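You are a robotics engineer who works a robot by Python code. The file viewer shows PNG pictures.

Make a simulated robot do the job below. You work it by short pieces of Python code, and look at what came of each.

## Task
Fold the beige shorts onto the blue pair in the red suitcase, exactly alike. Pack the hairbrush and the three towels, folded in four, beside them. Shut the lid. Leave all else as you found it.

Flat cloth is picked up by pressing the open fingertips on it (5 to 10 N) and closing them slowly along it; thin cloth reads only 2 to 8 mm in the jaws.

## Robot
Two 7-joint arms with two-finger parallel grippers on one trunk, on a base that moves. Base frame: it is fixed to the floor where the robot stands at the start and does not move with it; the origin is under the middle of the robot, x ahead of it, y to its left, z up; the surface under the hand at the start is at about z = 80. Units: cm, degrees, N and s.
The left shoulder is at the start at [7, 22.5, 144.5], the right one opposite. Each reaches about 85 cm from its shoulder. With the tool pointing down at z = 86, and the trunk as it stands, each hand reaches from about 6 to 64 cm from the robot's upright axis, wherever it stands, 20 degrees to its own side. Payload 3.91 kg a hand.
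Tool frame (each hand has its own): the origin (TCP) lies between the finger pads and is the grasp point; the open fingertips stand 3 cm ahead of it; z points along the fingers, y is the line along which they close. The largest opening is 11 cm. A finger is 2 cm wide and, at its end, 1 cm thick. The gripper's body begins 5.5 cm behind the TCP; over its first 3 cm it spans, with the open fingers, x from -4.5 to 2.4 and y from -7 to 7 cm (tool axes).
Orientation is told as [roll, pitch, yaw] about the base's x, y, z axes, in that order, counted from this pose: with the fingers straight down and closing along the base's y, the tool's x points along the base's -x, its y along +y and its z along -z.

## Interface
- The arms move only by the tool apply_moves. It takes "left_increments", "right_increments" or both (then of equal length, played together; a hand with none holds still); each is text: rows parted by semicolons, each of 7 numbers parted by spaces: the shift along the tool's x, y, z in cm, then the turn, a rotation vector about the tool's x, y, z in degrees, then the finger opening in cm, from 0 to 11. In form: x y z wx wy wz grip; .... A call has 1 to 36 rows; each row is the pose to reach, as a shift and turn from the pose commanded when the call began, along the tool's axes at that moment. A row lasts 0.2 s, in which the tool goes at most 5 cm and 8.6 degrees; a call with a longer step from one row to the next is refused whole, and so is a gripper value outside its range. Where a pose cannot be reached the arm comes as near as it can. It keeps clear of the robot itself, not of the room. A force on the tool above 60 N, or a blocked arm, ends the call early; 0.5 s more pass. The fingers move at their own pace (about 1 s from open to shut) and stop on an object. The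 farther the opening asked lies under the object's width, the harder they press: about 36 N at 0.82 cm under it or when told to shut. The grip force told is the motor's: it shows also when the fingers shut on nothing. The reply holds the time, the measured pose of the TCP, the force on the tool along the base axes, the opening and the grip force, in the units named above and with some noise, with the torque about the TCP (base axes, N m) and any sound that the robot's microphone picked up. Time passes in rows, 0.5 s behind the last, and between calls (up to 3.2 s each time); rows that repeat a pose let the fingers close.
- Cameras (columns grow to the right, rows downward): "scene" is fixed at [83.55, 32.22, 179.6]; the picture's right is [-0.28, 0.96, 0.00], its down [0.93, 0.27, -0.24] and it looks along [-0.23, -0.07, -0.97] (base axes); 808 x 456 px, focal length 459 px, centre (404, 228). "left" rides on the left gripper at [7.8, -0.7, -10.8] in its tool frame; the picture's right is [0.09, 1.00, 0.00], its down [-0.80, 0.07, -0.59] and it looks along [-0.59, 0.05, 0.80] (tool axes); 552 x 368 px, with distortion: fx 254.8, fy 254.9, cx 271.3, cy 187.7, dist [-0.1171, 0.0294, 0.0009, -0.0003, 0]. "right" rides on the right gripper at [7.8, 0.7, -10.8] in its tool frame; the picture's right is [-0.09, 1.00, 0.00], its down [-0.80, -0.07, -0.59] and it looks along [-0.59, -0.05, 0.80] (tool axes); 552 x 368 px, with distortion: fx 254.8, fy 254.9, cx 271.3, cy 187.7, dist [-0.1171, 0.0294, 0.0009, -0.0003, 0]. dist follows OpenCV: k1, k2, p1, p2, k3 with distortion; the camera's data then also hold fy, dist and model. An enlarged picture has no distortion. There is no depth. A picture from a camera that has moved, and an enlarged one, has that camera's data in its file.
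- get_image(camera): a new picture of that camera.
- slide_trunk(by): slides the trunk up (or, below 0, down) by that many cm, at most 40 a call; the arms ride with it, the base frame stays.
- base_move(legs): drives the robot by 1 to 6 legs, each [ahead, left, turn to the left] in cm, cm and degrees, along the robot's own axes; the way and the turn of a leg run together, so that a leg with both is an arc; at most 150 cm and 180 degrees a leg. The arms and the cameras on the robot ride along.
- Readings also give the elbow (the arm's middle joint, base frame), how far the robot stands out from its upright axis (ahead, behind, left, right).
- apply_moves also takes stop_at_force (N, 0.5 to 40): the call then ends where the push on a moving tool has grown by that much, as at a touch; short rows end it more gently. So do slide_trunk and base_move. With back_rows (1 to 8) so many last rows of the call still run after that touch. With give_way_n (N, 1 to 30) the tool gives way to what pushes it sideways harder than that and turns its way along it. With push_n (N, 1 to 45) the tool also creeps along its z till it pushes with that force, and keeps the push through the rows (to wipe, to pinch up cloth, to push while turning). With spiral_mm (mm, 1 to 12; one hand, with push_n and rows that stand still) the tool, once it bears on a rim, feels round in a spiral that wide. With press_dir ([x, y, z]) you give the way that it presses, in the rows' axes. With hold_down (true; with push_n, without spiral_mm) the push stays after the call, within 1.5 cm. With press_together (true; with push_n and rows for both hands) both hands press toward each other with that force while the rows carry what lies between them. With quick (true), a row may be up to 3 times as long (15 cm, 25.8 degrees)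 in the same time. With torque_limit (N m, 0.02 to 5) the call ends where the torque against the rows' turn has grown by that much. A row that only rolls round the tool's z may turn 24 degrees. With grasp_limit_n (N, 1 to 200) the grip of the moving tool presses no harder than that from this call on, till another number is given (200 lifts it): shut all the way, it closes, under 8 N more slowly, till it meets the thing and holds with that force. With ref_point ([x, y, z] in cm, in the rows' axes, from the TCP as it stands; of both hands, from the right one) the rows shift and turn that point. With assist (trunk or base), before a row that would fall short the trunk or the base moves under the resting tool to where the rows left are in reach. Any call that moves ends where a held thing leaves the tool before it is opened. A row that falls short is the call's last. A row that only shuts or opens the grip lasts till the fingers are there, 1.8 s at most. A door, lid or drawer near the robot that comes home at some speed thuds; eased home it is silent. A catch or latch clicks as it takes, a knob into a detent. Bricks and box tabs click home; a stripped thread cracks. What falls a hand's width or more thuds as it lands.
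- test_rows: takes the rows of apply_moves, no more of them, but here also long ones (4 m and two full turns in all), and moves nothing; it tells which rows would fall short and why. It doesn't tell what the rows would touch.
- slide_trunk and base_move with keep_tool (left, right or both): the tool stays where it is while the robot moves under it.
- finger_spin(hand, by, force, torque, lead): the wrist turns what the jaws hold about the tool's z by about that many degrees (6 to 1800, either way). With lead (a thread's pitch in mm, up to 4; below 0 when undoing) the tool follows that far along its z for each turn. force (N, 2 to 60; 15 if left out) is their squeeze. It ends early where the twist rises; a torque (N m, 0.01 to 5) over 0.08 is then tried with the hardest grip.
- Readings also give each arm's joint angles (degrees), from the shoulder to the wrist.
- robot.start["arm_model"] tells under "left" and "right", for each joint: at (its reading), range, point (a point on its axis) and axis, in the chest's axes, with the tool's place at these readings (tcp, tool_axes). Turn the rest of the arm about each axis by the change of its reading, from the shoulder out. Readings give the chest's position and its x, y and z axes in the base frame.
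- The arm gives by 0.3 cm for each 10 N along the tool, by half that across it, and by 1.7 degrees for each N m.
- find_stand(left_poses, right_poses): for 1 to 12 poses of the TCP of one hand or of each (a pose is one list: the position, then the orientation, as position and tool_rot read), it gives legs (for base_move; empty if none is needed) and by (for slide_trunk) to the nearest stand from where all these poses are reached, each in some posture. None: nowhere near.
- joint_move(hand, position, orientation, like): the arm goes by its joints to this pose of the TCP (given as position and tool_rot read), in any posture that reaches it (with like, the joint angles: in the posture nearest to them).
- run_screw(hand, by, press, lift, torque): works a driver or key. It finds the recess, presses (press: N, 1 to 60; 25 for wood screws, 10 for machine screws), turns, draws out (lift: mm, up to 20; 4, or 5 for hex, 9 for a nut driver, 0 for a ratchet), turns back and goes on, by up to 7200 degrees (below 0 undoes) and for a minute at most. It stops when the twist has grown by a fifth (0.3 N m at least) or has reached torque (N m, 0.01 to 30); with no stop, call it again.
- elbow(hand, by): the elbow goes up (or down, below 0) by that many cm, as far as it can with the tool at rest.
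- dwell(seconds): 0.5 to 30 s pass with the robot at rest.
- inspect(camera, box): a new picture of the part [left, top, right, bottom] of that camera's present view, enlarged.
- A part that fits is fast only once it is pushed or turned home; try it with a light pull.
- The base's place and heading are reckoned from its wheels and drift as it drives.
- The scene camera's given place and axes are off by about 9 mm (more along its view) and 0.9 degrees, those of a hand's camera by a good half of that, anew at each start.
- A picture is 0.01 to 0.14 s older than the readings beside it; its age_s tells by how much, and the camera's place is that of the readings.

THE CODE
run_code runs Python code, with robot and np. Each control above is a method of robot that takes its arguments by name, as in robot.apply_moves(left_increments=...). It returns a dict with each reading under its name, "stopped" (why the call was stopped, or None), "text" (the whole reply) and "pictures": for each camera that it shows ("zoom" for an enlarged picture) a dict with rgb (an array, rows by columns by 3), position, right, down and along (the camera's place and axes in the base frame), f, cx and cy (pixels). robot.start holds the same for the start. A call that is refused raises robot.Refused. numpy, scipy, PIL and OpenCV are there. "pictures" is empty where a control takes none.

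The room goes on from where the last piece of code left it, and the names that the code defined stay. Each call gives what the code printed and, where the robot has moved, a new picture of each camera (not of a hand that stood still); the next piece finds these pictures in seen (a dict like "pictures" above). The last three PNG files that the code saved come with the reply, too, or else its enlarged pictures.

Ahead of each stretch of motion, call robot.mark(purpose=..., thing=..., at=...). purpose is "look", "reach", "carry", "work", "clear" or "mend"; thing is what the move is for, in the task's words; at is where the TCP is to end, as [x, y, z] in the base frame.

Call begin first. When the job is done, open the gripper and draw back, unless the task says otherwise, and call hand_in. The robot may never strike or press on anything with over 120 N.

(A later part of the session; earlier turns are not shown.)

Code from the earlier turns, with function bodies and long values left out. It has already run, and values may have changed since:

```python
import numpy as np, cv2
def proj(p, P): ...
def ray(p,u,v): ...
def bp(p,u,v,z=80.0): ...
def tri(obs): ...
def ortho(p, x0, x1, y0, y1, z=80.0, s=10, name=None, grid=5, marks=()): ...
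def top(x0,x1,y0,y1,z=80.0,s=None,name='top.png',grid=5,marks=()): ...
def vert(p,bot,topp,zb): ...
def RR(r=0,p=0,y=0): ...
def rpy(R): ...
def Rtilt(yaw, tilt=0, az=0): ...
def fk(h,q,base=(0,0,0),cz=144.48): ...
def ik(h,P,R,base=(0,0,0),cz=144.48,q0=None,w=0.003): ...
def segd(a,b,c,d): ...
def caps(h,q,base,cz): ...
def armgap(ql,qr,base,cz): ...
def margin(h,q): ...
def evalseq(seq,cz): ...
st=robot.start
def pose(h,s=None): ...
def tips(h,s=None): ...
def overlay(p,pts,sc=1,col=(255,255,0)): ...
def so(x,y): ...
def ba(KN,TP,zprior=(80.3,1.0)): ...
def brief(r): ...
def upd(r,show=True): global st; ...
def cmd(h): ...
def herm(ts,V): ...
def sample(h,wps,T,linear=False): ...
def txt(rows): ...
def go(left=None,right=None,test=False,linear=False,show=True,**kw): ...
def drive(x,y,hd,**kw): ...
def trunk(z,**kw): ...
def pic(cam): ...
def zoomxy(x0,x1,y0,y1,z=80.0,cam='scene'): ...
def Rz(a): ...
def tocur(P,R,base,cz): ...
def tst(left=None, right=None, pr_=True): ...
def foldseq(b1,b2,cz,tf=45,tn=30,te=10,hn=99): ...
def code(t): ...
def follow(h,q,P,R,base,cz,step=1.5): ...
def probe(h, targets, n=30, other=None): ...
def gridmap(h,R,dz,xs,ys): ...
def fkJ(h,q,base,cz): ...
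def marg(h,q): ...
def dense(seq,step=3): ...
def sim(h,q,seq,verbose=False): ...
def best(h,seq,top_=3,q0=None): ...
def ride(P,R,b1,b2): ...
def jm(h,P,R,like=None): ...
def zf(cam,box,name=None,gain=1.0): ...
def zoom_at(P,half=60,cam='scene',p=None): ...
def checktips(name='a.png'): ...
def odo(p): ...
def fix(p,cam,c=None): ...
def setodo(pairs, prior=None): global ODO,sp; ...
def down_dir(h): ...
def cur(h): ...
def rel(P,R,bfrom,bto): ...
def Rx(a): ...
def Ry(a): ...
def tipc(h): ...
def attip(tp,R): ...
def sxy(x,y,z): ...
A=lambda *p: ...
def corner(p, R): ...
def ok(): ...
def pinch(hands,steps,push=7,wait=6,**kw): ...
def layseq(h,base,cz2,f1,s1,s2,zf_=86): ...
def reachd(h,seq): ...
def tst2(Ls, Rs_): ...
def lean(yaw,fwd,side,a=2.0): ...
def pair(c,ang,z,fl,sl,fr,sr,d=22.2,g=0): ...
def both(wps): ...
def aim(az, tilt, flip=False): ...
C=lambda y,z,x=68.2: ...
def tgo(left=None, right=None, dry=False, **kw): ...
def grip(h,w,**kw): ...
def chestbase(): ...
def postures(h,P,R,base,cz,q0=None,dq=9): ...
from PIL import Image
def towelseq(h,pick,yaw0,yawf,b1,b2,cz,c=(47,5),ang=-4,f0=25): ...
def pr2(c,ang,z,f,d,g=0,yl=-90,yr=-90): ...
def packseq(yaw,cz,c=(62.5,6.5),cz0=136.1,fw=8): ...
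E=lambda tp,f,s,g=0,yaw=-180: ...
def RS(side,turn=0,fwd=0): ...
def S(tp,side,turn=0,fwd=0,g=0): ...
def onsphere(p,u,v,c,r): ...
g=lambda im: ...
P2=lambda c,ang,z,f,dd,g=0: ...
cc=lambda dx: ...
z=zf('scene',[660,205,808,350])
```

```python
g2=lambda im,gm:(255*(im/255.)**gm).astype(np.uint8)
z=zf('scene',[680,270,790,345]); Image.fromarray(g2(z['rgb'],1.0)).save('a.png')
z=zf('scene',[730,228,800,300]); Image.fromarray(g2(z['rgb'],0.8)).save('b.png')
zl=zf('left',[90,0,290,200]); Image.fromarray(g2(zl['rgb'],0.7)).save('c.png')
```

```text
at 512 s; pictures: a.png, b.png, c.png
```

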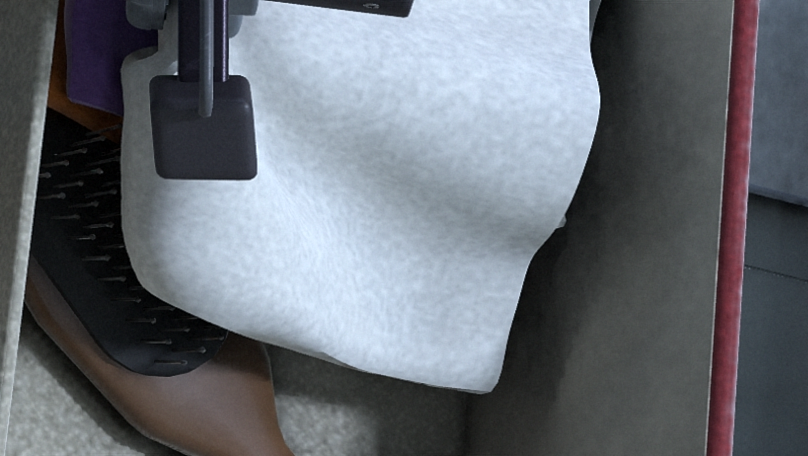

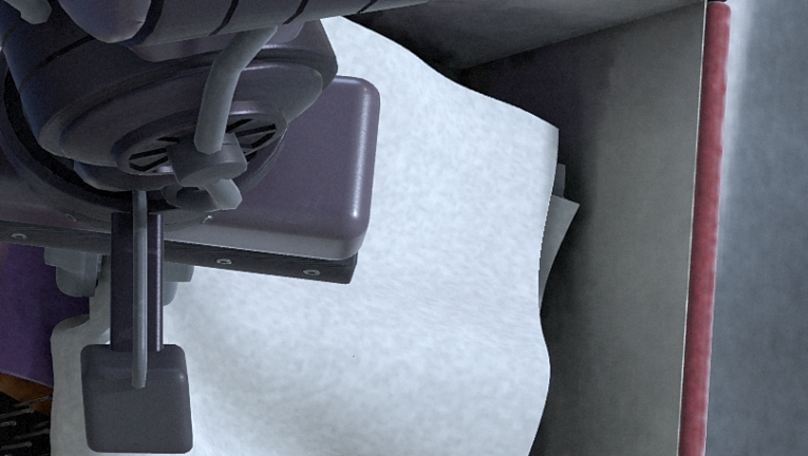

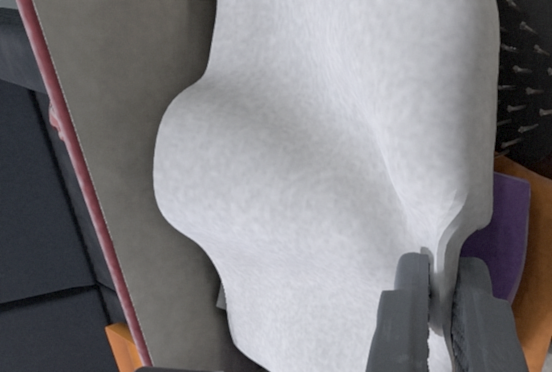

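```python
def avg(cam,box,n=8):
    zs=[zf(cam,box) for i in range(n)]; z=zs[0]; z['rgb']=np.mean([q['rgb'] for q in zs],0).astype(np.uint8); return z
z=avg('scene',[725,288,785,322]); Image.fromarray(g2(z['rgb'],0.6)).save('a.png')
z=avg('scene',[690,310,760,350]); Image.fromarray(g2(z['rgb'],0.8)).save('b.png')
z=avg('scene',[740,240,800,274]); Image.fromarray(g2(z['rgb'],0.6)).save('c.png')
```

```text
at 512 s; pictures: a.png, b.png, c.png
```

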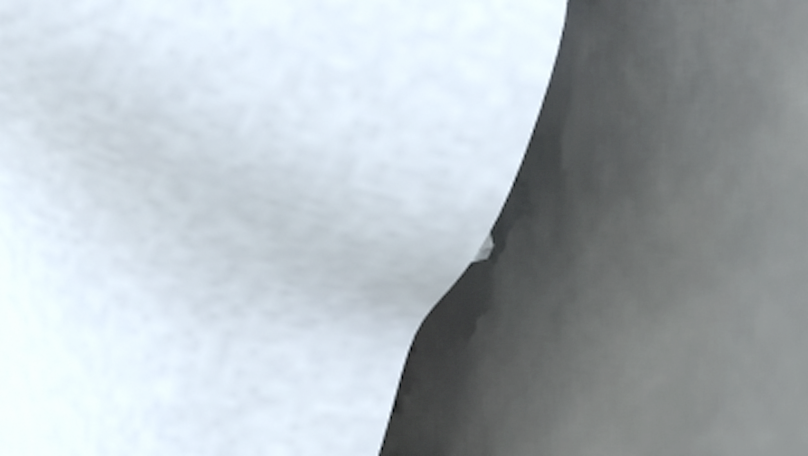

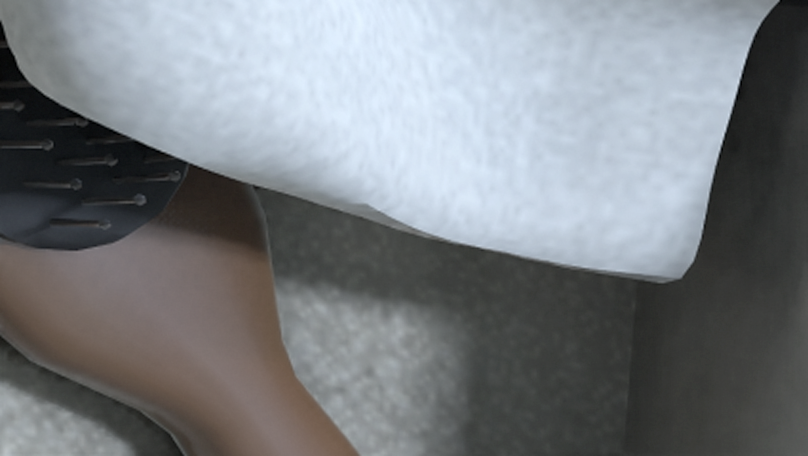

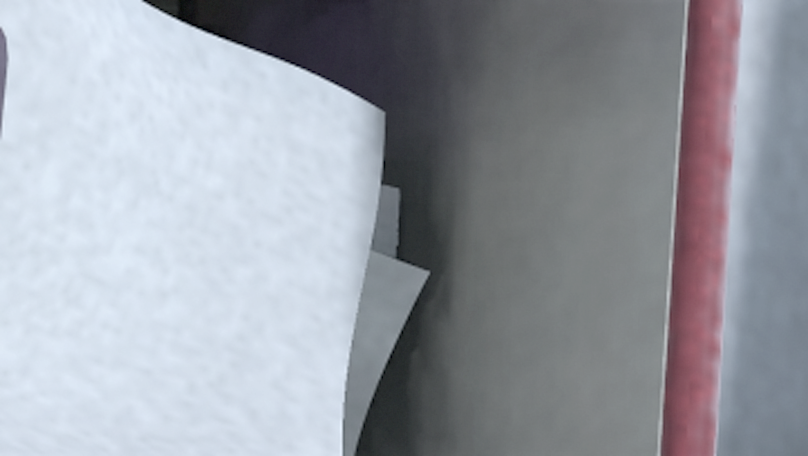

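```python
robot.mark(purpose='look',thing='grey towel',at=[53.3,85.4,94.2])
tgo([(0.8,)+S([53.3,86.9,90.8],50,1,1),(1.7,)+S([53.3,88.2,93.3],72,1,0)]); ok()
zl=avg('left',[200,0,520,213],4); Image.fromarray(g2(zl['rgb'],0.6)).resize((1104,736),Image.LANCZOS).save('b.png')
z=zf('scene',[660,205,808,350]); ortho(z,36,70,78,106,86,26,'a.png',2)
```

```text
t=513.7 stopped=None base=[9.12, 11.62, -9.2] chest z=119.9
  L p=[53.3, 85.16, 93.89] rot=[-71.2, -0.3, -179.2] F=[2.1, -0.5, -3.9] grip=0.86 (25 N) q=[79, 85, -109, 67, -52, -59, -100] elb=[28.2, 61.5, 118.1]
  R p=[48.12, -25.08, 88.33] rot=[17.4, 4.8, -114.1] F=[0.8, 0.4, -1.5] grip=3.56 (0 N) q=[101, 68, -114, 122, -66, -19, -113] elb=[20.9, -40.5, 121.3]
  >> left joints allow a turn about the tool's z of: [80.0, -270.0] | stops so far: 4
at 514 s; pictures: scene, left, b.png, a.png
```

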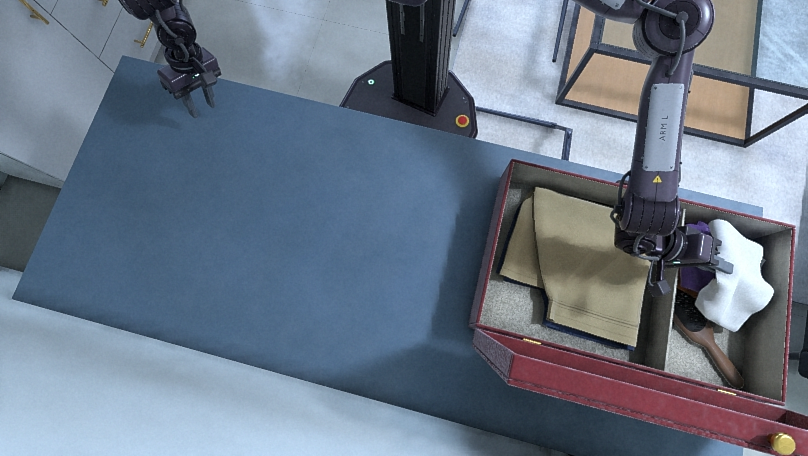

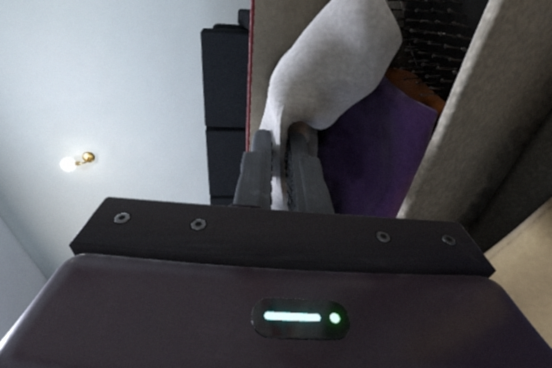

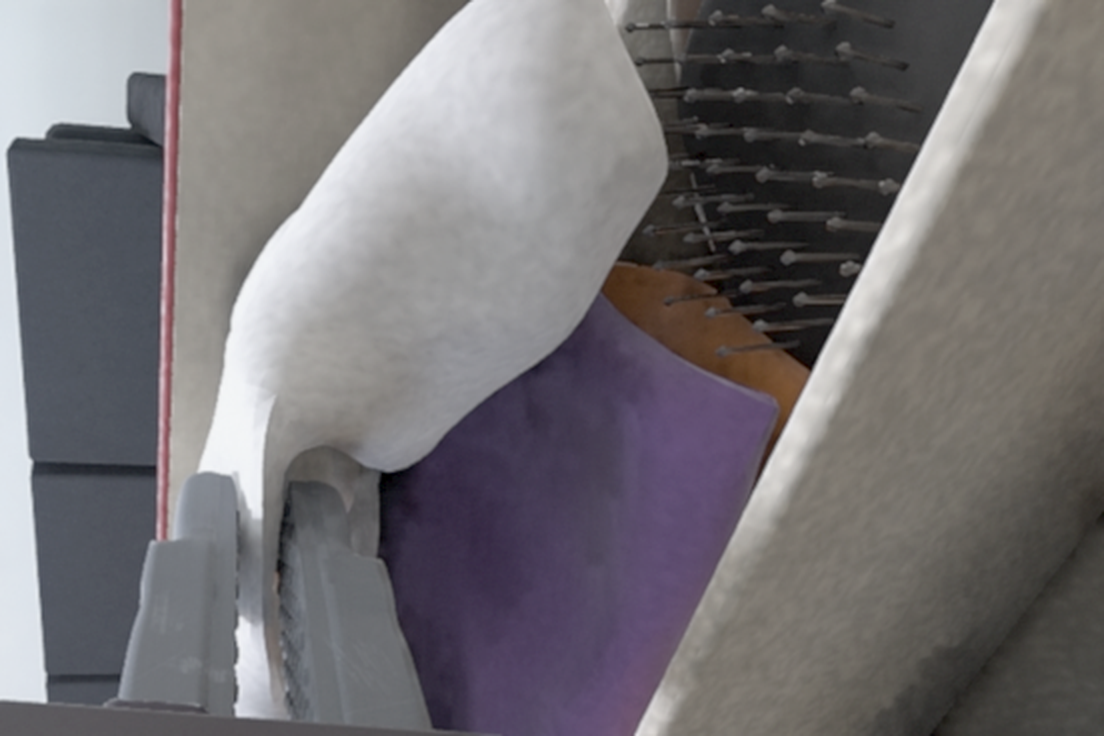

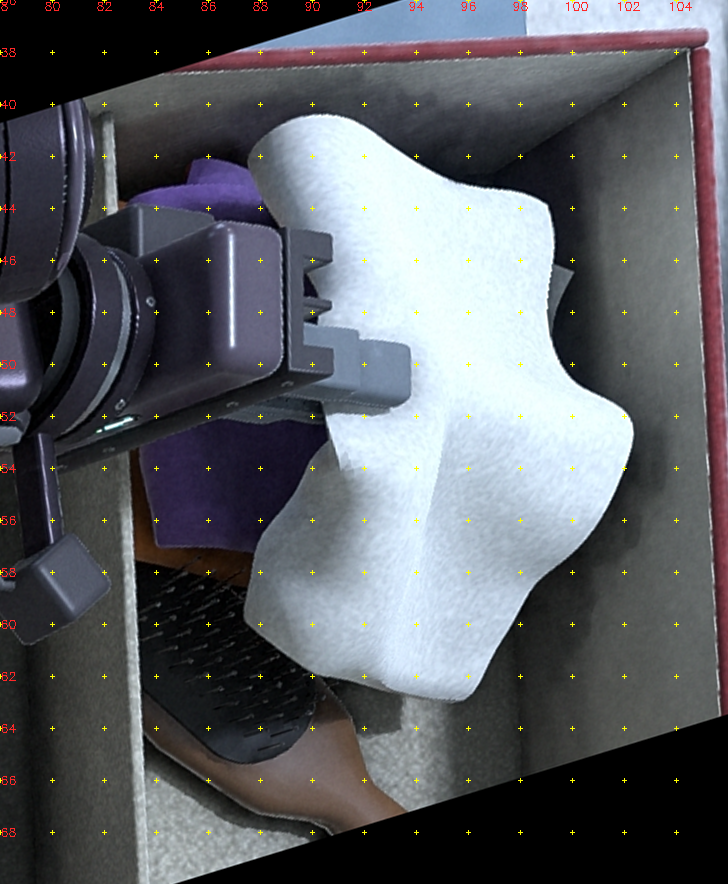

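```python
pl=pic('left'); print(pl['position'])
for zz in (85,87,89):
    print(zz,[bp(pl,u,v,zz).round(1).tolist() for u,v in ((401,40),(375,92),(345,112),(322,129),(304,122),(318,150))])
ps=pic('scene')
print(tri([(pl,401,40),(z,*proj(z,np.array([59.5,87.4,86])))]))
print(tri([(pl,436,111),(z,*proj(z,np.array([57,84,86])))]))
```

```text
[60.87779826 75.11255184 98.2616686 ]
85 [[59.9, 89.3, 85.0], [56.3, 90.2, 85.0], [53.5, 93.1, 85.0], [50.5, 96.2, 85.0], [49.5, 100.3, 85.0], [48.1, 96.0, 85.0]]
87 [[60.1, 87.1, 87.0], [57.0, 87.9, 87.0], [54.6, 90.4, 87.0], [52.1, 93.0, 87.0], [51.2, 96.5, 87.0], [50.0, 92.9, 87.0]]
89 [[60.2, 85.0, 89.0], [57.7, 85.6, 89.0], [55.8, 87.7, 89.0], [53.6, 89.8, 89.0], [52.9, 92.7, 89.0], [52.0, 89.7, 89.0]]
(array([60.05580884, 86.26778518, 87.86206129]), [np.float64(0.08937661287958752), np.float64(0.08937661287956432)])
(array([57.30942446, 83.66689859, 86.59852878]), [np.float64(0.13770830569347037), np.float64(0.1377083056934345)])
at 514 s; pictures: none, as the robot has not moved
```

```python
robot.mark(purpose='look',thing='grey towel',at=[53.3,89.7,98.3])
tgo([(1.4,)+S([53.3,92.5,97.3],70,1,0)]); ok()
zl=avg('left',[220,0,540,213],4); Image.fromarray(g2(zl['rgb'],0.6)).resize((1104,736),Image.LANCZOS).save('b.png')
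z=avg('scene',[660,230,808,345],3); Image.fromarray(g2(z['rgb'],0.7)).save('a.png')
```

```text
t=515.5 stopped=None base=[9.12, 11.62, -9.2] chest z=119.9
  L p=[53.43, 89.56, 98.06] rot=[-70.2, -0.1, -179.2] F=[1.5, -2.8, -3.7] grip=0.86 (26 N) q=[81, 89, -105, 62, -45, -55, -116] elb=[26.5, 61.9, 118.7]
  R p=[48.13, -25.08, 88.32] rot=[17.4, 4.8, -114.1] F=[0.9, 0.4, -1.5] grip=3.56 (0 N) q=[101, 68, -114, 122, -66, -19, -114] elb=[20.9, -40.5, 121.3]
  >> left joints allow a turn about the tool's z of: [60.0, -290.0] | stops so far: 4
at 516 s; pictures: scene, left, b.png, a.png
```

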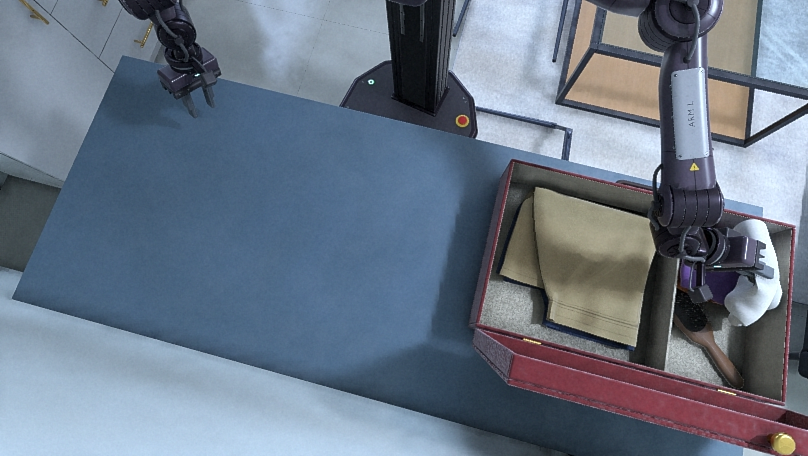

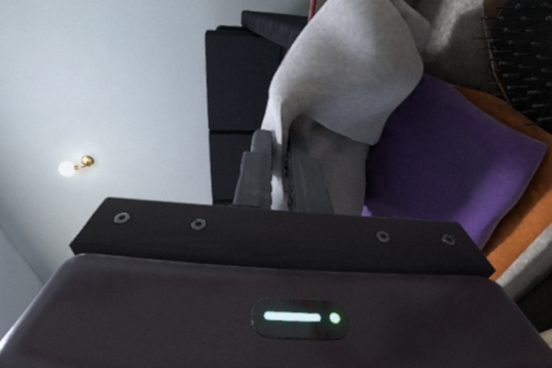

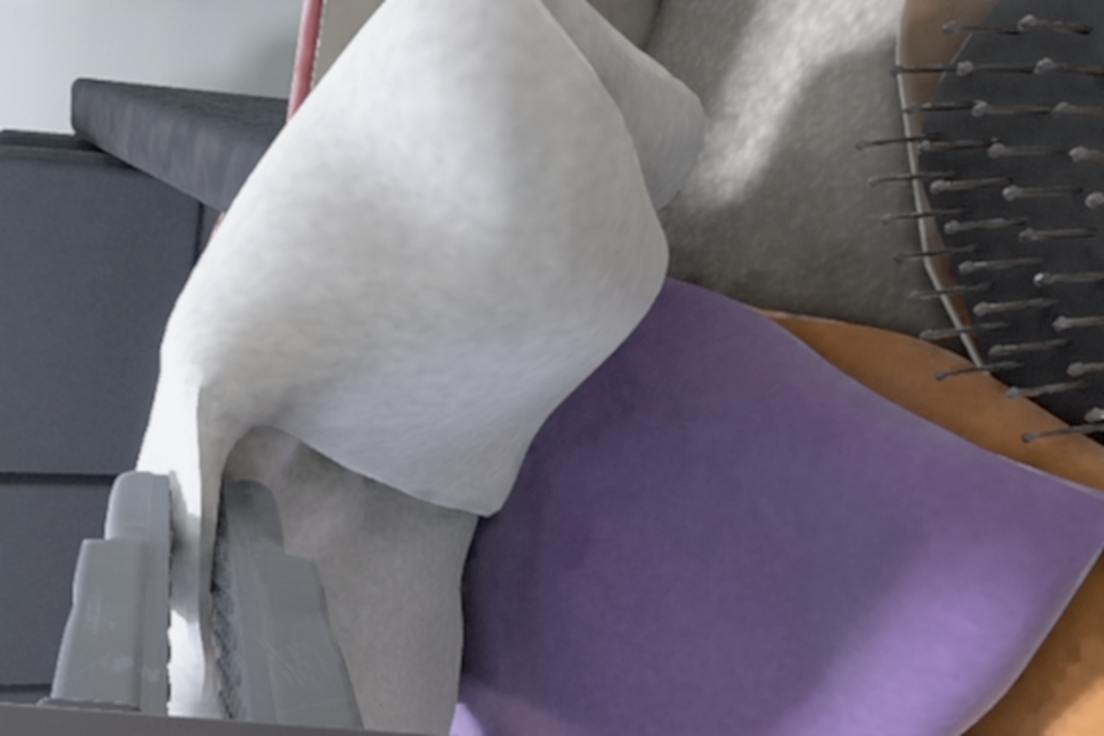

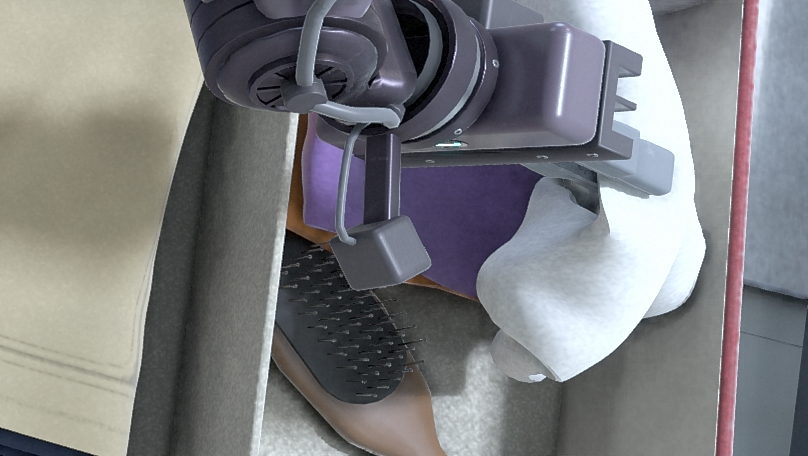

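```python
pl=pic('left')
print('tucked tip',tri([(pl,376,146),(z,543,180)]))
print('bulge',tri([(pl,423,70),(z,478,290)]))
print('top far corner',tri([(pl,431,30),(z,490,355)]))
print('purple ridge far end',tri([(pl,547,146),(z,306,222)]))
print('ridge far end',bp(z,560,381,91).round(1),bp(z,560,381,93).round(1))
print(tipc('left'),pl['position'])
```

```text
tucked tip (array([50.96405776, 95.83435642, 85.57610728]), [np.float64(0.02864111013474073), np.float64(0.028641110134736192)])
bulge (array([58.79106537, 90.93787127, 89.25213215]), [np.float64(0.1328707666816154), np.float64(0.13287076668162823)])
top far corner (array([60.93083355, 94.08589811, 86.08514367]), [np.float64(0.023541814087997433), np.float64(0.023541814088012113)])
purple ridge far end (array([56.60397742, 85.08465684, 84.30311927]), [np.float64(0.16410296671884464), np.float64(0.16410296671885274)])
ridge far end [62.3 94.3 91. ] [62.8 92.9 93. ]
[53.3 92.5 97.3] [ 60.9555906   79.56164827 102.61348659]
at 516 s; pictures: none, as the robot has not moved
```

```python
def S2(tp,side,turn=0,roll=0,g=0): R=RS(side,turn,0)@Rz(roll); return (attip(tp,R),R,g)
W1=[(1.0,)+S2([52,94,105],68,3,0),(1.8,)+S2([49,99,110],67,3,3),(3.0,)+S2([44.5,107,109],66,0,10)]
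tgo(W1,dry=True)
cb=chestbase(); cz=st['chest position'][2]
W2=[S2([44.5,106.8,101],65,0,15),S2([44.3,105,96.3],63,-3,15),S2([42.8,101,94.6],58,-7,12),S2([42.5,96.5,94.3],56,-6,6),S2([47,94.2,93.8],56,0,0),S2([53.5,93,92.5],58,5,0)]
seq=[cur('left')[:2]+(cb,cz)]+[w[1:3]+(cb,cz) for w in W1]+[w[:2]+(cb,cz) for w in W2]
print(sim('left',np.array(st['left_joint angles']),seq,True)[0]); tst([e[:2] for e in seq[1:]])
# lowest points of the gripper body along the way
for w in W2:
    P,R=w[:2]; pts=np.array([P+R@[x,y,z_] for x in (-4.5,2.4) for y in (-7,7) for z_ in (-5.5,-8.5)]); i=pts[:,2].argmin(); print(pts[i].round(1),(P+R@[7.8,-0.7,-10.8]).round(1))
```

```text
3.0 s every row is in reach
     [53.3 89.7 98.3] [  83.   90. -103.   62.  -44.  -57. -121.] 40 j5 elb [ 25.  58. 119.]
     [ 52.   91.2 106.1] [  90.   99.  -93.   67.  -45.  -58. -137.] 35 j7 elb [ 21.  59. 120.]
     [ 49.   96.2 111.2] [  91.  101.  -84.   60.  -41.  -53. -156.] 16 j7 elb [ 20.  59. 120.]
     [ 44.6 104.3 110.2] [  72.   93.  -69.   33.  -32.  -38. -172.] 0 j7 elb [ 24.  59. 121.]
     [ 44.6 104.1 102.3] [  63.   88.  -81.   28.  -31.  -29. -160.] 12 j7 elb [ 26.  58. 119.]
     [ 44.5 102.3  97.7] [  58.   85.  -83.   27.  -34.  -28. -149.] 17 j4 elb [ 28.  58. 118.]
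     [43.2 98.5 96.2] [  58.   91.  -82.   42.  -45.  -33. -135.] 32 j4 elb [ 25.  59. 119.]
     [42.8 94.  96. ] [  58.   99.  -83.   59.  -51.  -37. -120.] 33 j5 elb [ 21.  59. 122.]
     [47.1 91.7 95.5] [  59.   97.  -82.   62.  -49.  -38. -117.] 35 j5 elb [ 22.  59. 121.]
     [53.4 90.5 94.1] [  59.   89.  -81.   56.  -44.  -41. -123.] 40 j5 elb [ 26.  58. 119.]
(0.0, 'j7', '10/25')
every row is in reach
[45.4 96.  97.9] [ 52.7  94.  105.6]
[45.8 94.2 93.6] [ 53.1  92.8 101.4]
[45.4 90.2 92.9] [ 52.4  90.2 101.1]
[45.7 85.8 93.1] [ 51.9  86.2 101.9]
[42.9 83.1 92.7] [ 55.2  83.4 102.1]
[48.4 82.3 91.1] [ 60.7  81.3 100.4]
at 516 s; pictures: scene
```

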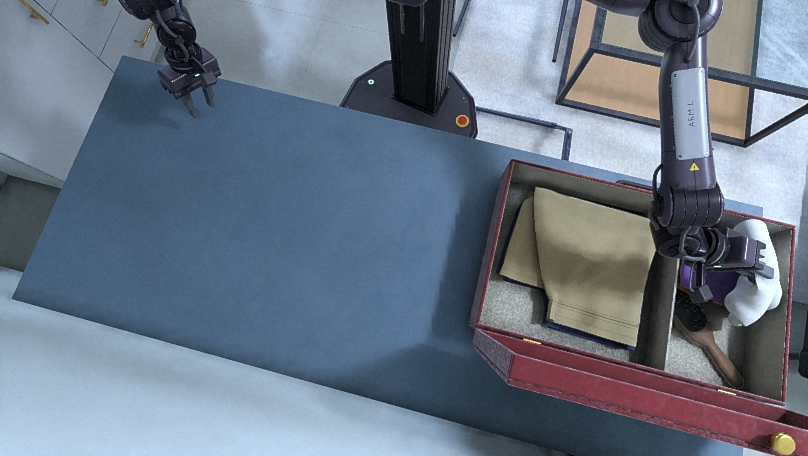

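```python
robot.mark(purpose='mend',thing='grey towel',at=[44.4,104,110.7])
tgo([(1.0,)+S2([53,94.5,105],68,3,0),(1.8,)+S2([50.5,98.5,110.5],67,3,0),(3.2,)+S2([44.5,106.6,109.7],66,3,3)]); ok()
pl=pic('left'); tp=tipc('left'); print(tp)
```

```text
t=519.4 stopped=None base=[9.12, 11.62, -9.2] chest z=119.8
  L p=[44.43, 103.86, 110.73] rot=[-66.4, -2.8, 177.6] F=[2.6, -1.9, -3.1] grip=0.86 (25 N) q=[84, 97, -85, 41, -33, -36, -161] elb=[22.3, 62.7, 119.9]
  R p=[48.14, -25.05, 88.31] rot=[17.4, 4.8, -114.1] F=[2.7, -0.9, -2.2] grip=3.56 (0 N) q=[101, 68, -114, 122, -66, -19, -114] elb=[20.9, -40.4, 121.3]
  >> left joints allow a turn about the tool's z of: [140.0, -360.0] | stops so far: 4
[ 44.5 106.6 109.7]
at 520 s; pictures: scene, left
```

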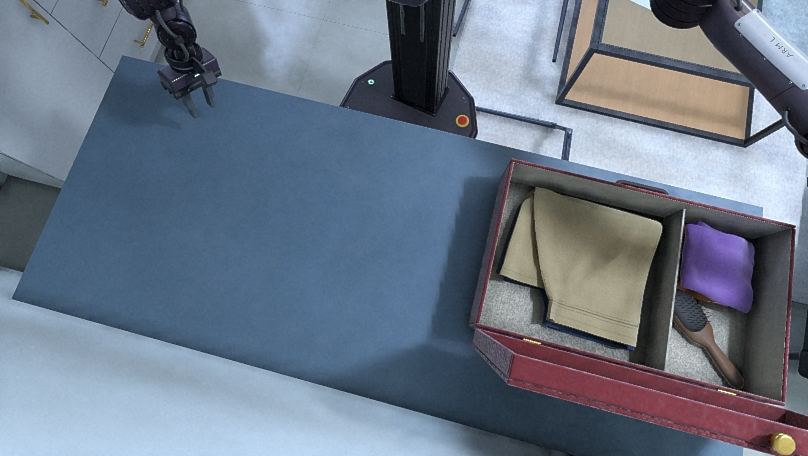

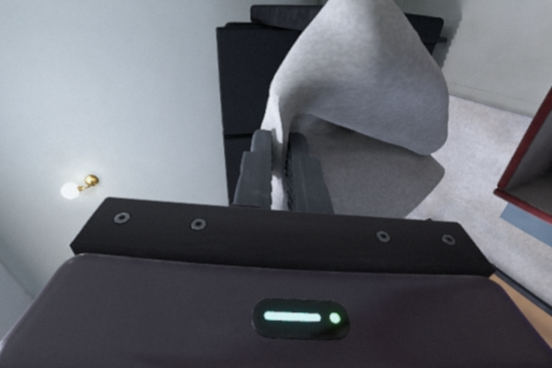

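```python
pl=pic('left')
zl=avg('left',[240,0,520,240],4); Image.fromarray(g2(zl['rgb'],0.7)).resize((1104,736),Image.LANCZOS).save('b.png')
for r in (12,14,16,17.5): print(r,[ (onsphere(pl,u,v,tp,r)-tp).round(1).tolist() for u,v in ((424,154),(447,125),(440,70),(445,172),(400,10))])
print(bp(pl,494,193,91).round(1))
```

```text
12 [[-1.3, -2.0, -11.8], [1.5, -2.9, -11.5], [4.8, -1.5, -10.9], [-1.3, -4.4, -11.1], [8.0, 1.2, -8.8]]
14 [[-2.2, -0.7, -13.8], [0.8, -1.6, -13.9], [4.5, 0.1, -13.2], [-2.5, -3.3, -13.4], [8.1, 3.2, -10.9]]
16 [[-3.1, 0.4, -15.7], [0.1, -0.4, -16.0], [4.2, 1.6, -15.4], [-3.5, -2.2, -15.5], [8.2, 5.0, -12.8]]
17.5 [[-3.8, 1.3, -17.0], [-0.4, 0.4, -17.5], [4.0, 2.6, -16.8], [-4.2, -1.5, -16.9], [8.3, 6.2, -14.1]]
[ 40.1 101.2  91. ]
at 521 s; pictures: b.png
```

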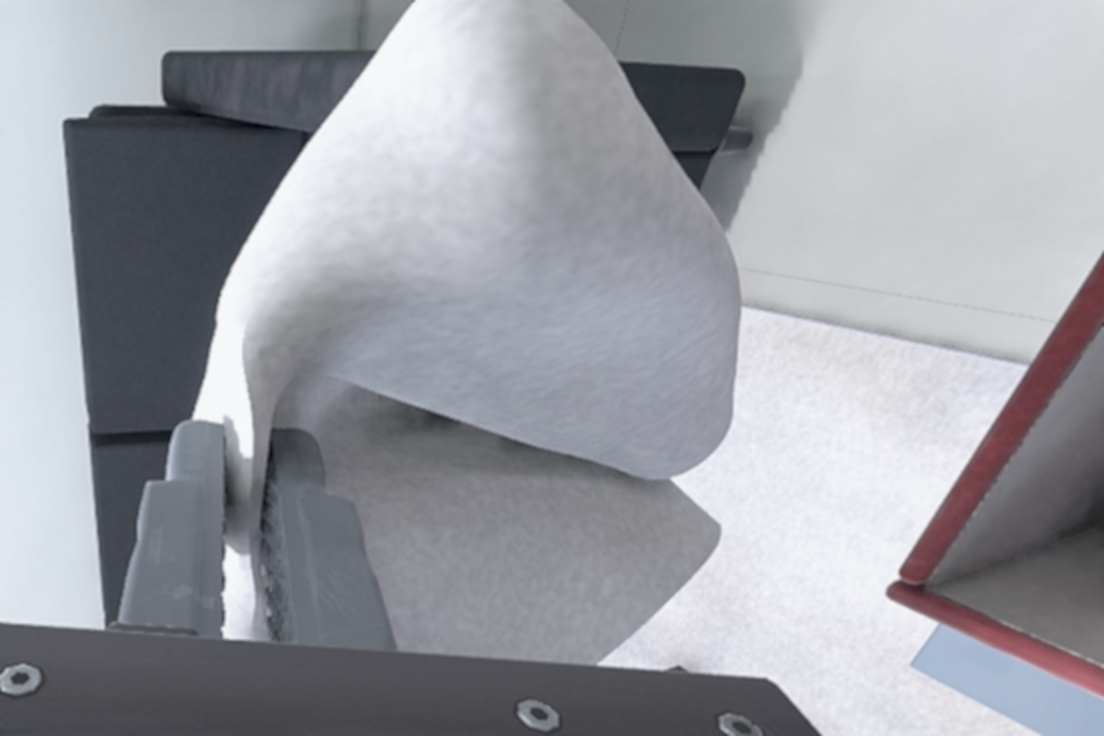

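```python
robot.mark(purpose='mend',thing='grey towel',at=[44.5,103.8,107])
W=[(1.8,)+S2([44.5,106.5,106],66,3,48)]
tgo(W,dry=True)
```

```text
1.8 s every row is in reach
at 521 s; pictures: scene
```

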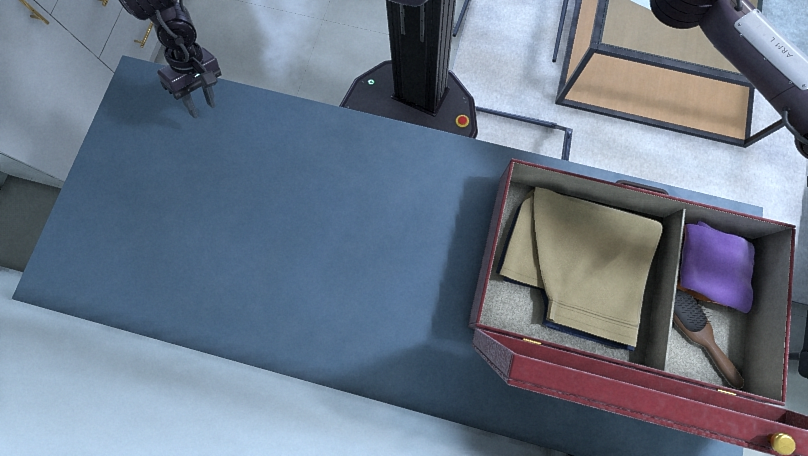

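```python
tgo(W); ok()
pl=pic('left'); tp=tipc('left')
Image.fromarray(g2(pl['rgb'],0.7)).resize((1104,736),Image.LANCZOS).save('b.png')
```

```text
t=522.9 stopped=None base=[9.12, 11.62, -9.2] chest z=119.9
  L p=[44.48, 103.53, 107.02] rot=[-57.5, -42.4, 154.8] F=[0.2, -1.2, -2.4] grip=0.86 (26 N) q=[12, 99, -46, 42, -33, -22, -175] elb=[24.8, 62.1, 123.0]
  R p=[48.13, -25.05, 88.31] rot=[17.4, 4.8, -114.1] F=[1.7, -1.1, -1.4] grip=3.56 (0 N) q=[101, 68, -114, 122, -66, -19, -114] elb=[20.9, -40.4, 121.3]
  >> left joints allow a turn about the tool's z of: [90.0, -360.0] | stops so far: 4
at 524 s; pictures: scene, left, b.png
```

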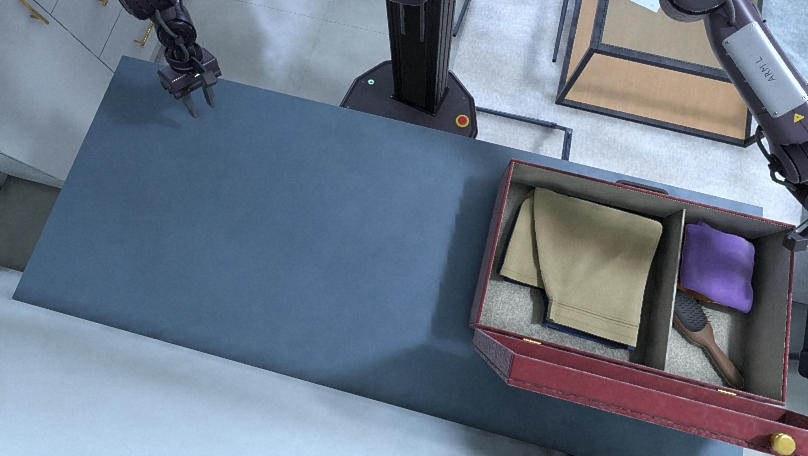

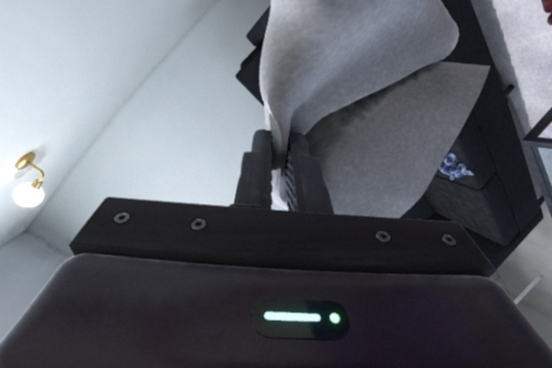

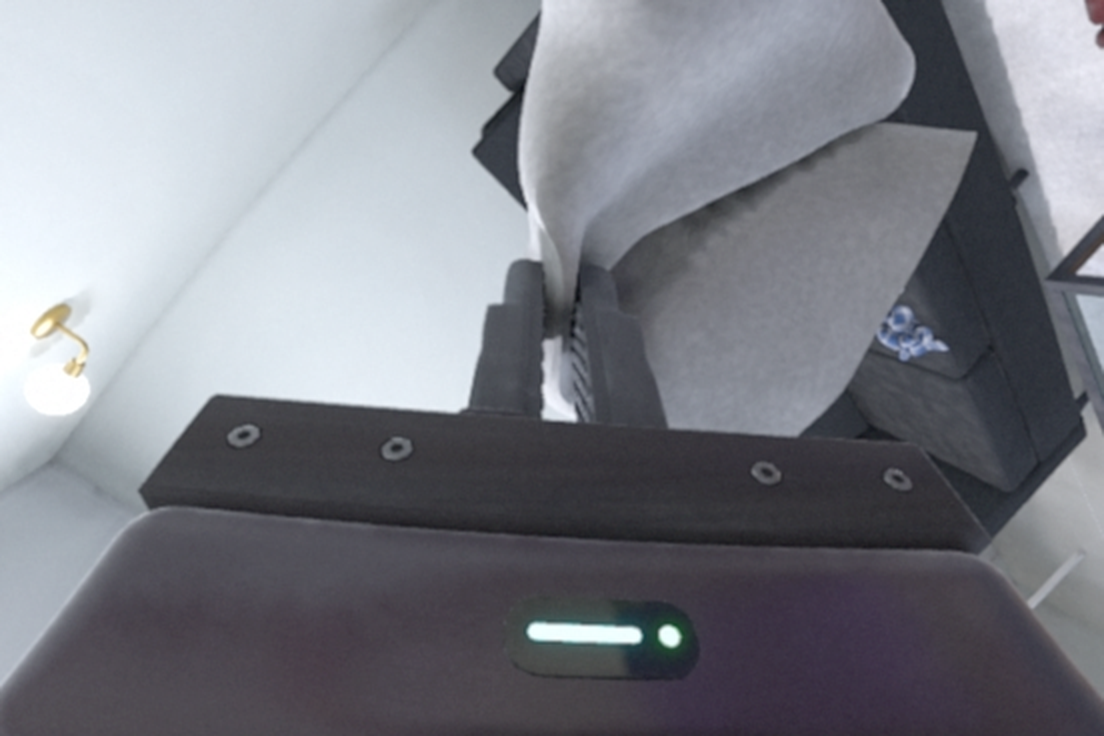

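```python
robot.mark(purpose='mend',thing='grey towel',at=[70,8,104])
trunk(135); ok()
W=[(1.6,)+S2([48,99,118],58,5,12),(2.9,)+E([60,70,113],20,30,0,-172),(4.4,)+E([67,36,109],20,10,0,-135),(6.0,)+E([72,9,102],15,0,0,-92)]
tgo(W,dry=True)
cb=chestbase(); cz=st['chest position'][2]
seq=[cur('left')[:2]+(cb,cz)]+[w[1:3]+(cb,cz) for w in W]+[E(p,f,0,0,-92)[:2]+(cb,cz) for p,f in (([68,8,95],15),([60,8,87],30),([50,8,83],40))]
print(sim('left',np.array(st['left_joint angles']),seq,True)[0])
```

```text
t=526.3 stopped=None base=[9.12, 11.62, -9.2] chest z=134.9
  L p=[44.45, 103.41, 121.92] rot=[-57.5, -42.6, 154.1] F=[1.9, -2.6, -3.7] grip=0.86 (26 N) q=[8, 99, -44, 41, -32, -20, -174] elb=[25.1, 62.1, 138.0]
  R p=[48.14, -25.06, 103.28] rot=[17.3, 4.8, -114.1] F=[-0.4, -0.9, -3.0] grip=3.56 (0 N) q=[102, 67, -115, 122, -66, -19, -112] elb=[21.3, -40.3, 136.4]
  >> stops so far: 4
7.2 s left hand would fall short: row 30, 31, 32, 33, 34, 35, 36 (row 30: joint 1, 2 at its end (1 is at the shoulder); short by 1.5 cm and 2.0 degrees; another posture of the arm reaches the last pose; with assist the robot looks for a place from which the rows are in reach)
     [ 44.4 103.4 121.9] [  -1.  101.  -37.   39.  -32.  -18. -172.] 0 j7 elb [ 25.  58. 140.]
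     [ 47.9  96.5 119.6] [  16.  103.  -42.   53.  -46.  -25. -136.] 36 j7 elb [ 23.  58. 141.]
     [ 59.2  68.5 115.4] [ 35.  98. -36.  90. -74. -26. -73.] 10 j5 elb [ 23.  58. 138.]
(-11.8, 'reach', '19/51')
at 527 s; pictures: scene, right, left
```

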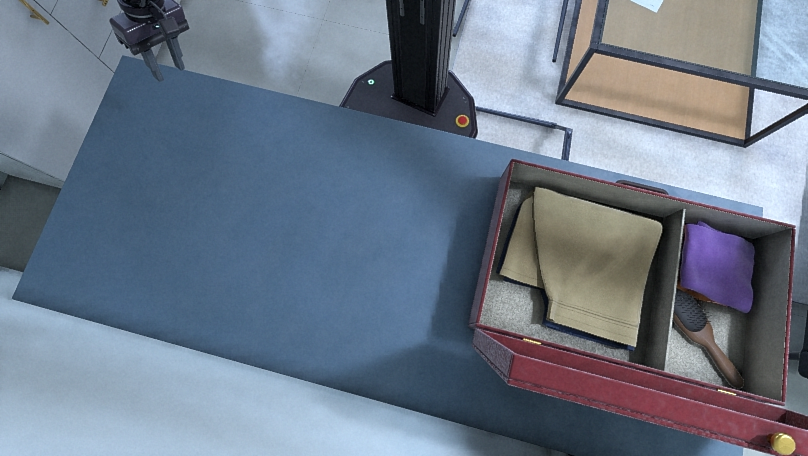

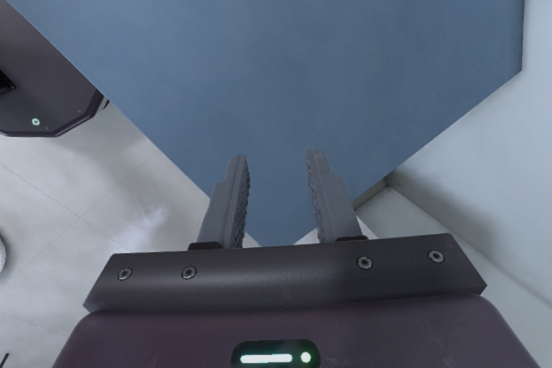

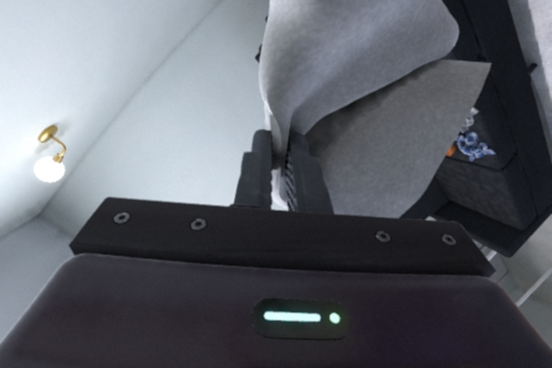

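```python
Pt,Rt,_=E([58,74,115],18,32,0,-172)
q0=np.array(st['left_joint angles']); qt,e=follow('left',np.array([100,95,-105,85,-68,-22,-85.]),Pt,Rt,cb,cz); print(qt.round(0),e)
for s in np.linspace(0,1,7):
    p,R=fk('left',q0*(1-s)+qt*s,cb,cz); print(np.round(p[-1],0),np.round(p[3],0),rpy(R).round(0))
W=[E([67,36,109],20,10,0,-135),E([72,9,102],15,0,0,-92)]+[E(p,f,0,0,-92) for p,f in (([68,8,95],15),([60,8,87],30),([50,8,83],40))]
print(sim('left',qt,[(Pt,Rt,cb,cz)]+[w[:2]+(cb,cz) for w in W],True)[0])
```

```text
[106.  97. -95.  84. -82. -35. -84.] 0.010585619583085086
[ 44. 103. 119.] [ 24.  58. 138.] [-56. -42. 153.]
[ 46.  99. 116.] [ 23.  58. 138.] [-53. -26. 159.]
[ 48.  94. 113.] [ 23.  58. 137.] [-48. -13. 164.]
[ 51.  88. 112.] [ 22.  59. 137.] [-43.  -2. 170.]
[ 53.  83. 113.] [ 22.  59. 136.] [-38.   7. 177.]
[ 55.  77. 115.] [ 22.  59. 135.] [ -34.   15. -177.]
[ 57.  72. 117.] [ 22.  59. 134.] [ -29.   22. -171.]
     [ 57.3  72.4 117.4] [106.  97. -95.  84. -82. -35. -84.] 2 j5 elb [ 22.  59. 134.]
(-11.2, 'reach', '2/36')
at 527 s; pictures: none, as the robot has not moved
```

```python
Pt,Rt,_=S([51,95,118],54,8,4)
qt,e=follow('left',np.array([105,95,-115,58,-48,-30,-125.]),Pt,Rt,cb,cz); print(qt.round(0),e)
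zmin=min(fk('left',q0*(1-s)+qt*s,cb,cz)[0][-1][2] for s in np.linspace(0,1,9)); print(zmin)
assert zmin>113 and e<0.1
robot.mark(purpose='mend',thing='grey towel',at=[70,9,105])
jm('left',Pt,Rt,like=qt); ok()
W=[(1.8,)+E([63,62,111],22,25,0,-178),(3.4,)+E([68,34,108],20,8,0,-145),(5.2,)+E([72,9,102],15,0,0,-92)]
tgo(W,dry=True)
```

```text
[ 108.  101.  -99.   61.  -50.  -44. -146.] 0.006173838370299246
119.26312914456014
t=530.5 stopped=None base=[9.12, 11.62, -9.2] chest z=135.0
  L p=[50.46, 92.57, 119.76] rot=[-54.1, 3.7, 173.8] F=[0.3, 0.1, -2.5] grip=0.83 (27 N) q=[98, 101, -96, 62, -50, -40, -140] elb=[20.3, 62.8, 133.9]
  R p=[48.1, -25.1, 103.35] rot=[17.4, 4.9, -114.1] F=[0.9, 0.2, -2.7] grip=3.56 (0 N) q=[101, 67, -115, 122, -66, -19, -113] elb=[21.3, -40.3, 136.5]
  >> stops so far: 4
5.6 s every row is in reach
at 531 s; pictures: scene, left
```

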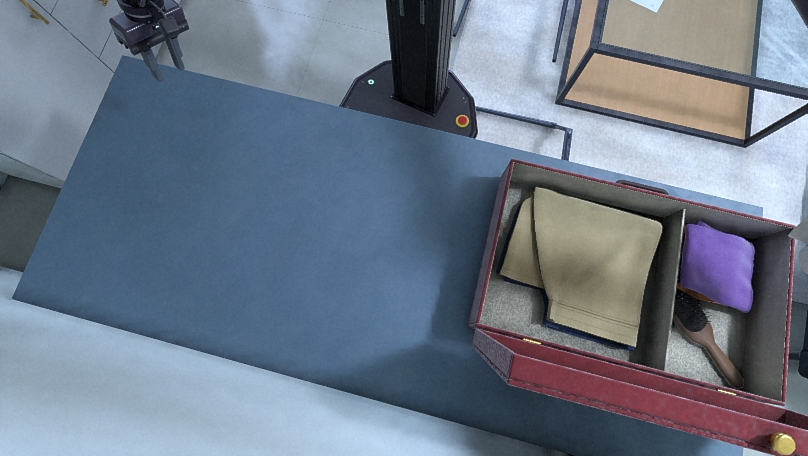

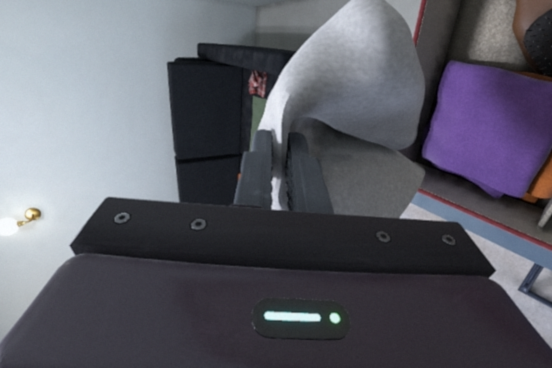

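```python
tgo(W); ok()
z=zoom_at(tipc('left')-[0,0,8],90); Image.fromarray(z['rgb']).save('a.png')
```

```text
t=537.2 stopped=None base=[9.12, 11.62, -9.2] chest z=134.9
  L p=[71.0, 8.86, 104.87] rot=[15.1, 0.2, -89.9] F=[0.7, -0.4, -2.0] grip=0.76 (26 N) q=[94, 20, -107, 73, -69, -4, 63] elb=[49.2, 36.3, 136.3]
  R p=[48.13, -25.11, 103.39] rot=[17.5, 4.9, -114.1] F=[2.6, -0.1, -3.0] grip=3.56 (0 N) q=[102, 66, -114, 123, -66, -19, -112] elb=[21.4, -40.3, 136.6]
  >> left joints allow a turn about the tool's z of: [260.0, -120.0] | stops so far: 4
at 538 s; pictures: scene, left, a.png
```

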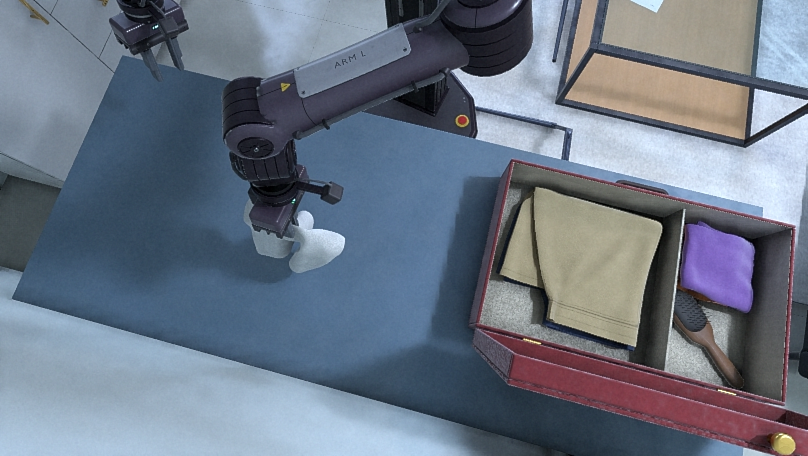

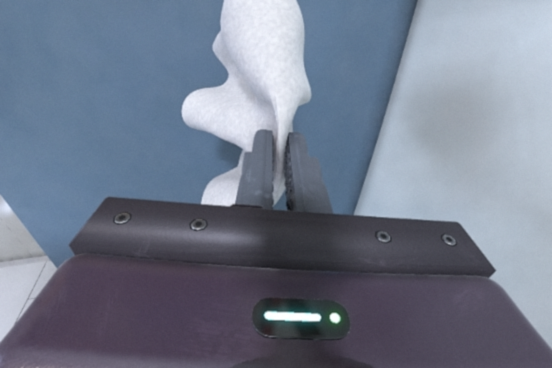

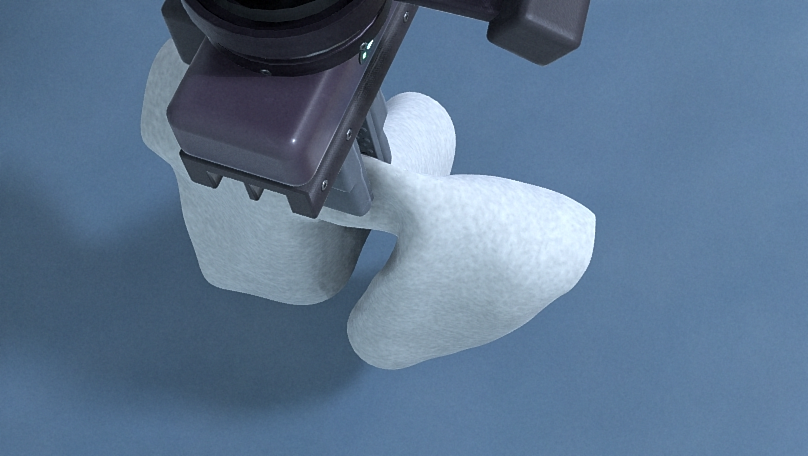

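```python
robot.mark(purpose='mend',thing='grey towel',at=[50,7,84.8])
F=lambda p,f,g=0: E(p,f,0,g,-92)
tgo([(0.8,)+F([69.5,8.5,96.5],17),(1.8,)+F([61,7.7,87.5],28),(3.0,)+F([52,7,82.6],40)]); ok()
z=top(42,76,-12,26,z=81,name='a.png',grid=2)
```

```text
t=541.7 stopped=None base=[9.12, 11.62, -9.2] chest z=134.9
  L p=[49.7, 6.9, 84.93] rot=[40.0, 1.4, -89.3] F=[2.5, -2.4, -0.6] grip=0.76 (26 N) q=[70, 7, -127, 94, -59, -62, 101] elb=[47.1, 30.3, 123.1]
  R p=[48.14, -25.12, 103.37] rot=[17.5, 4.9, -114.1] F=[2.6, -0.2, -2.4] grip=3.56 (0 N) q=[102, 66, -114, 123, -66, -19, -112] elb=[21.5, -40.3, 136.5]
  >> left joints allow a turn about the tool's z of: [300.0, -270.0] | stops so far: 4
at 542 s; pictures: scene, left, a.png
```

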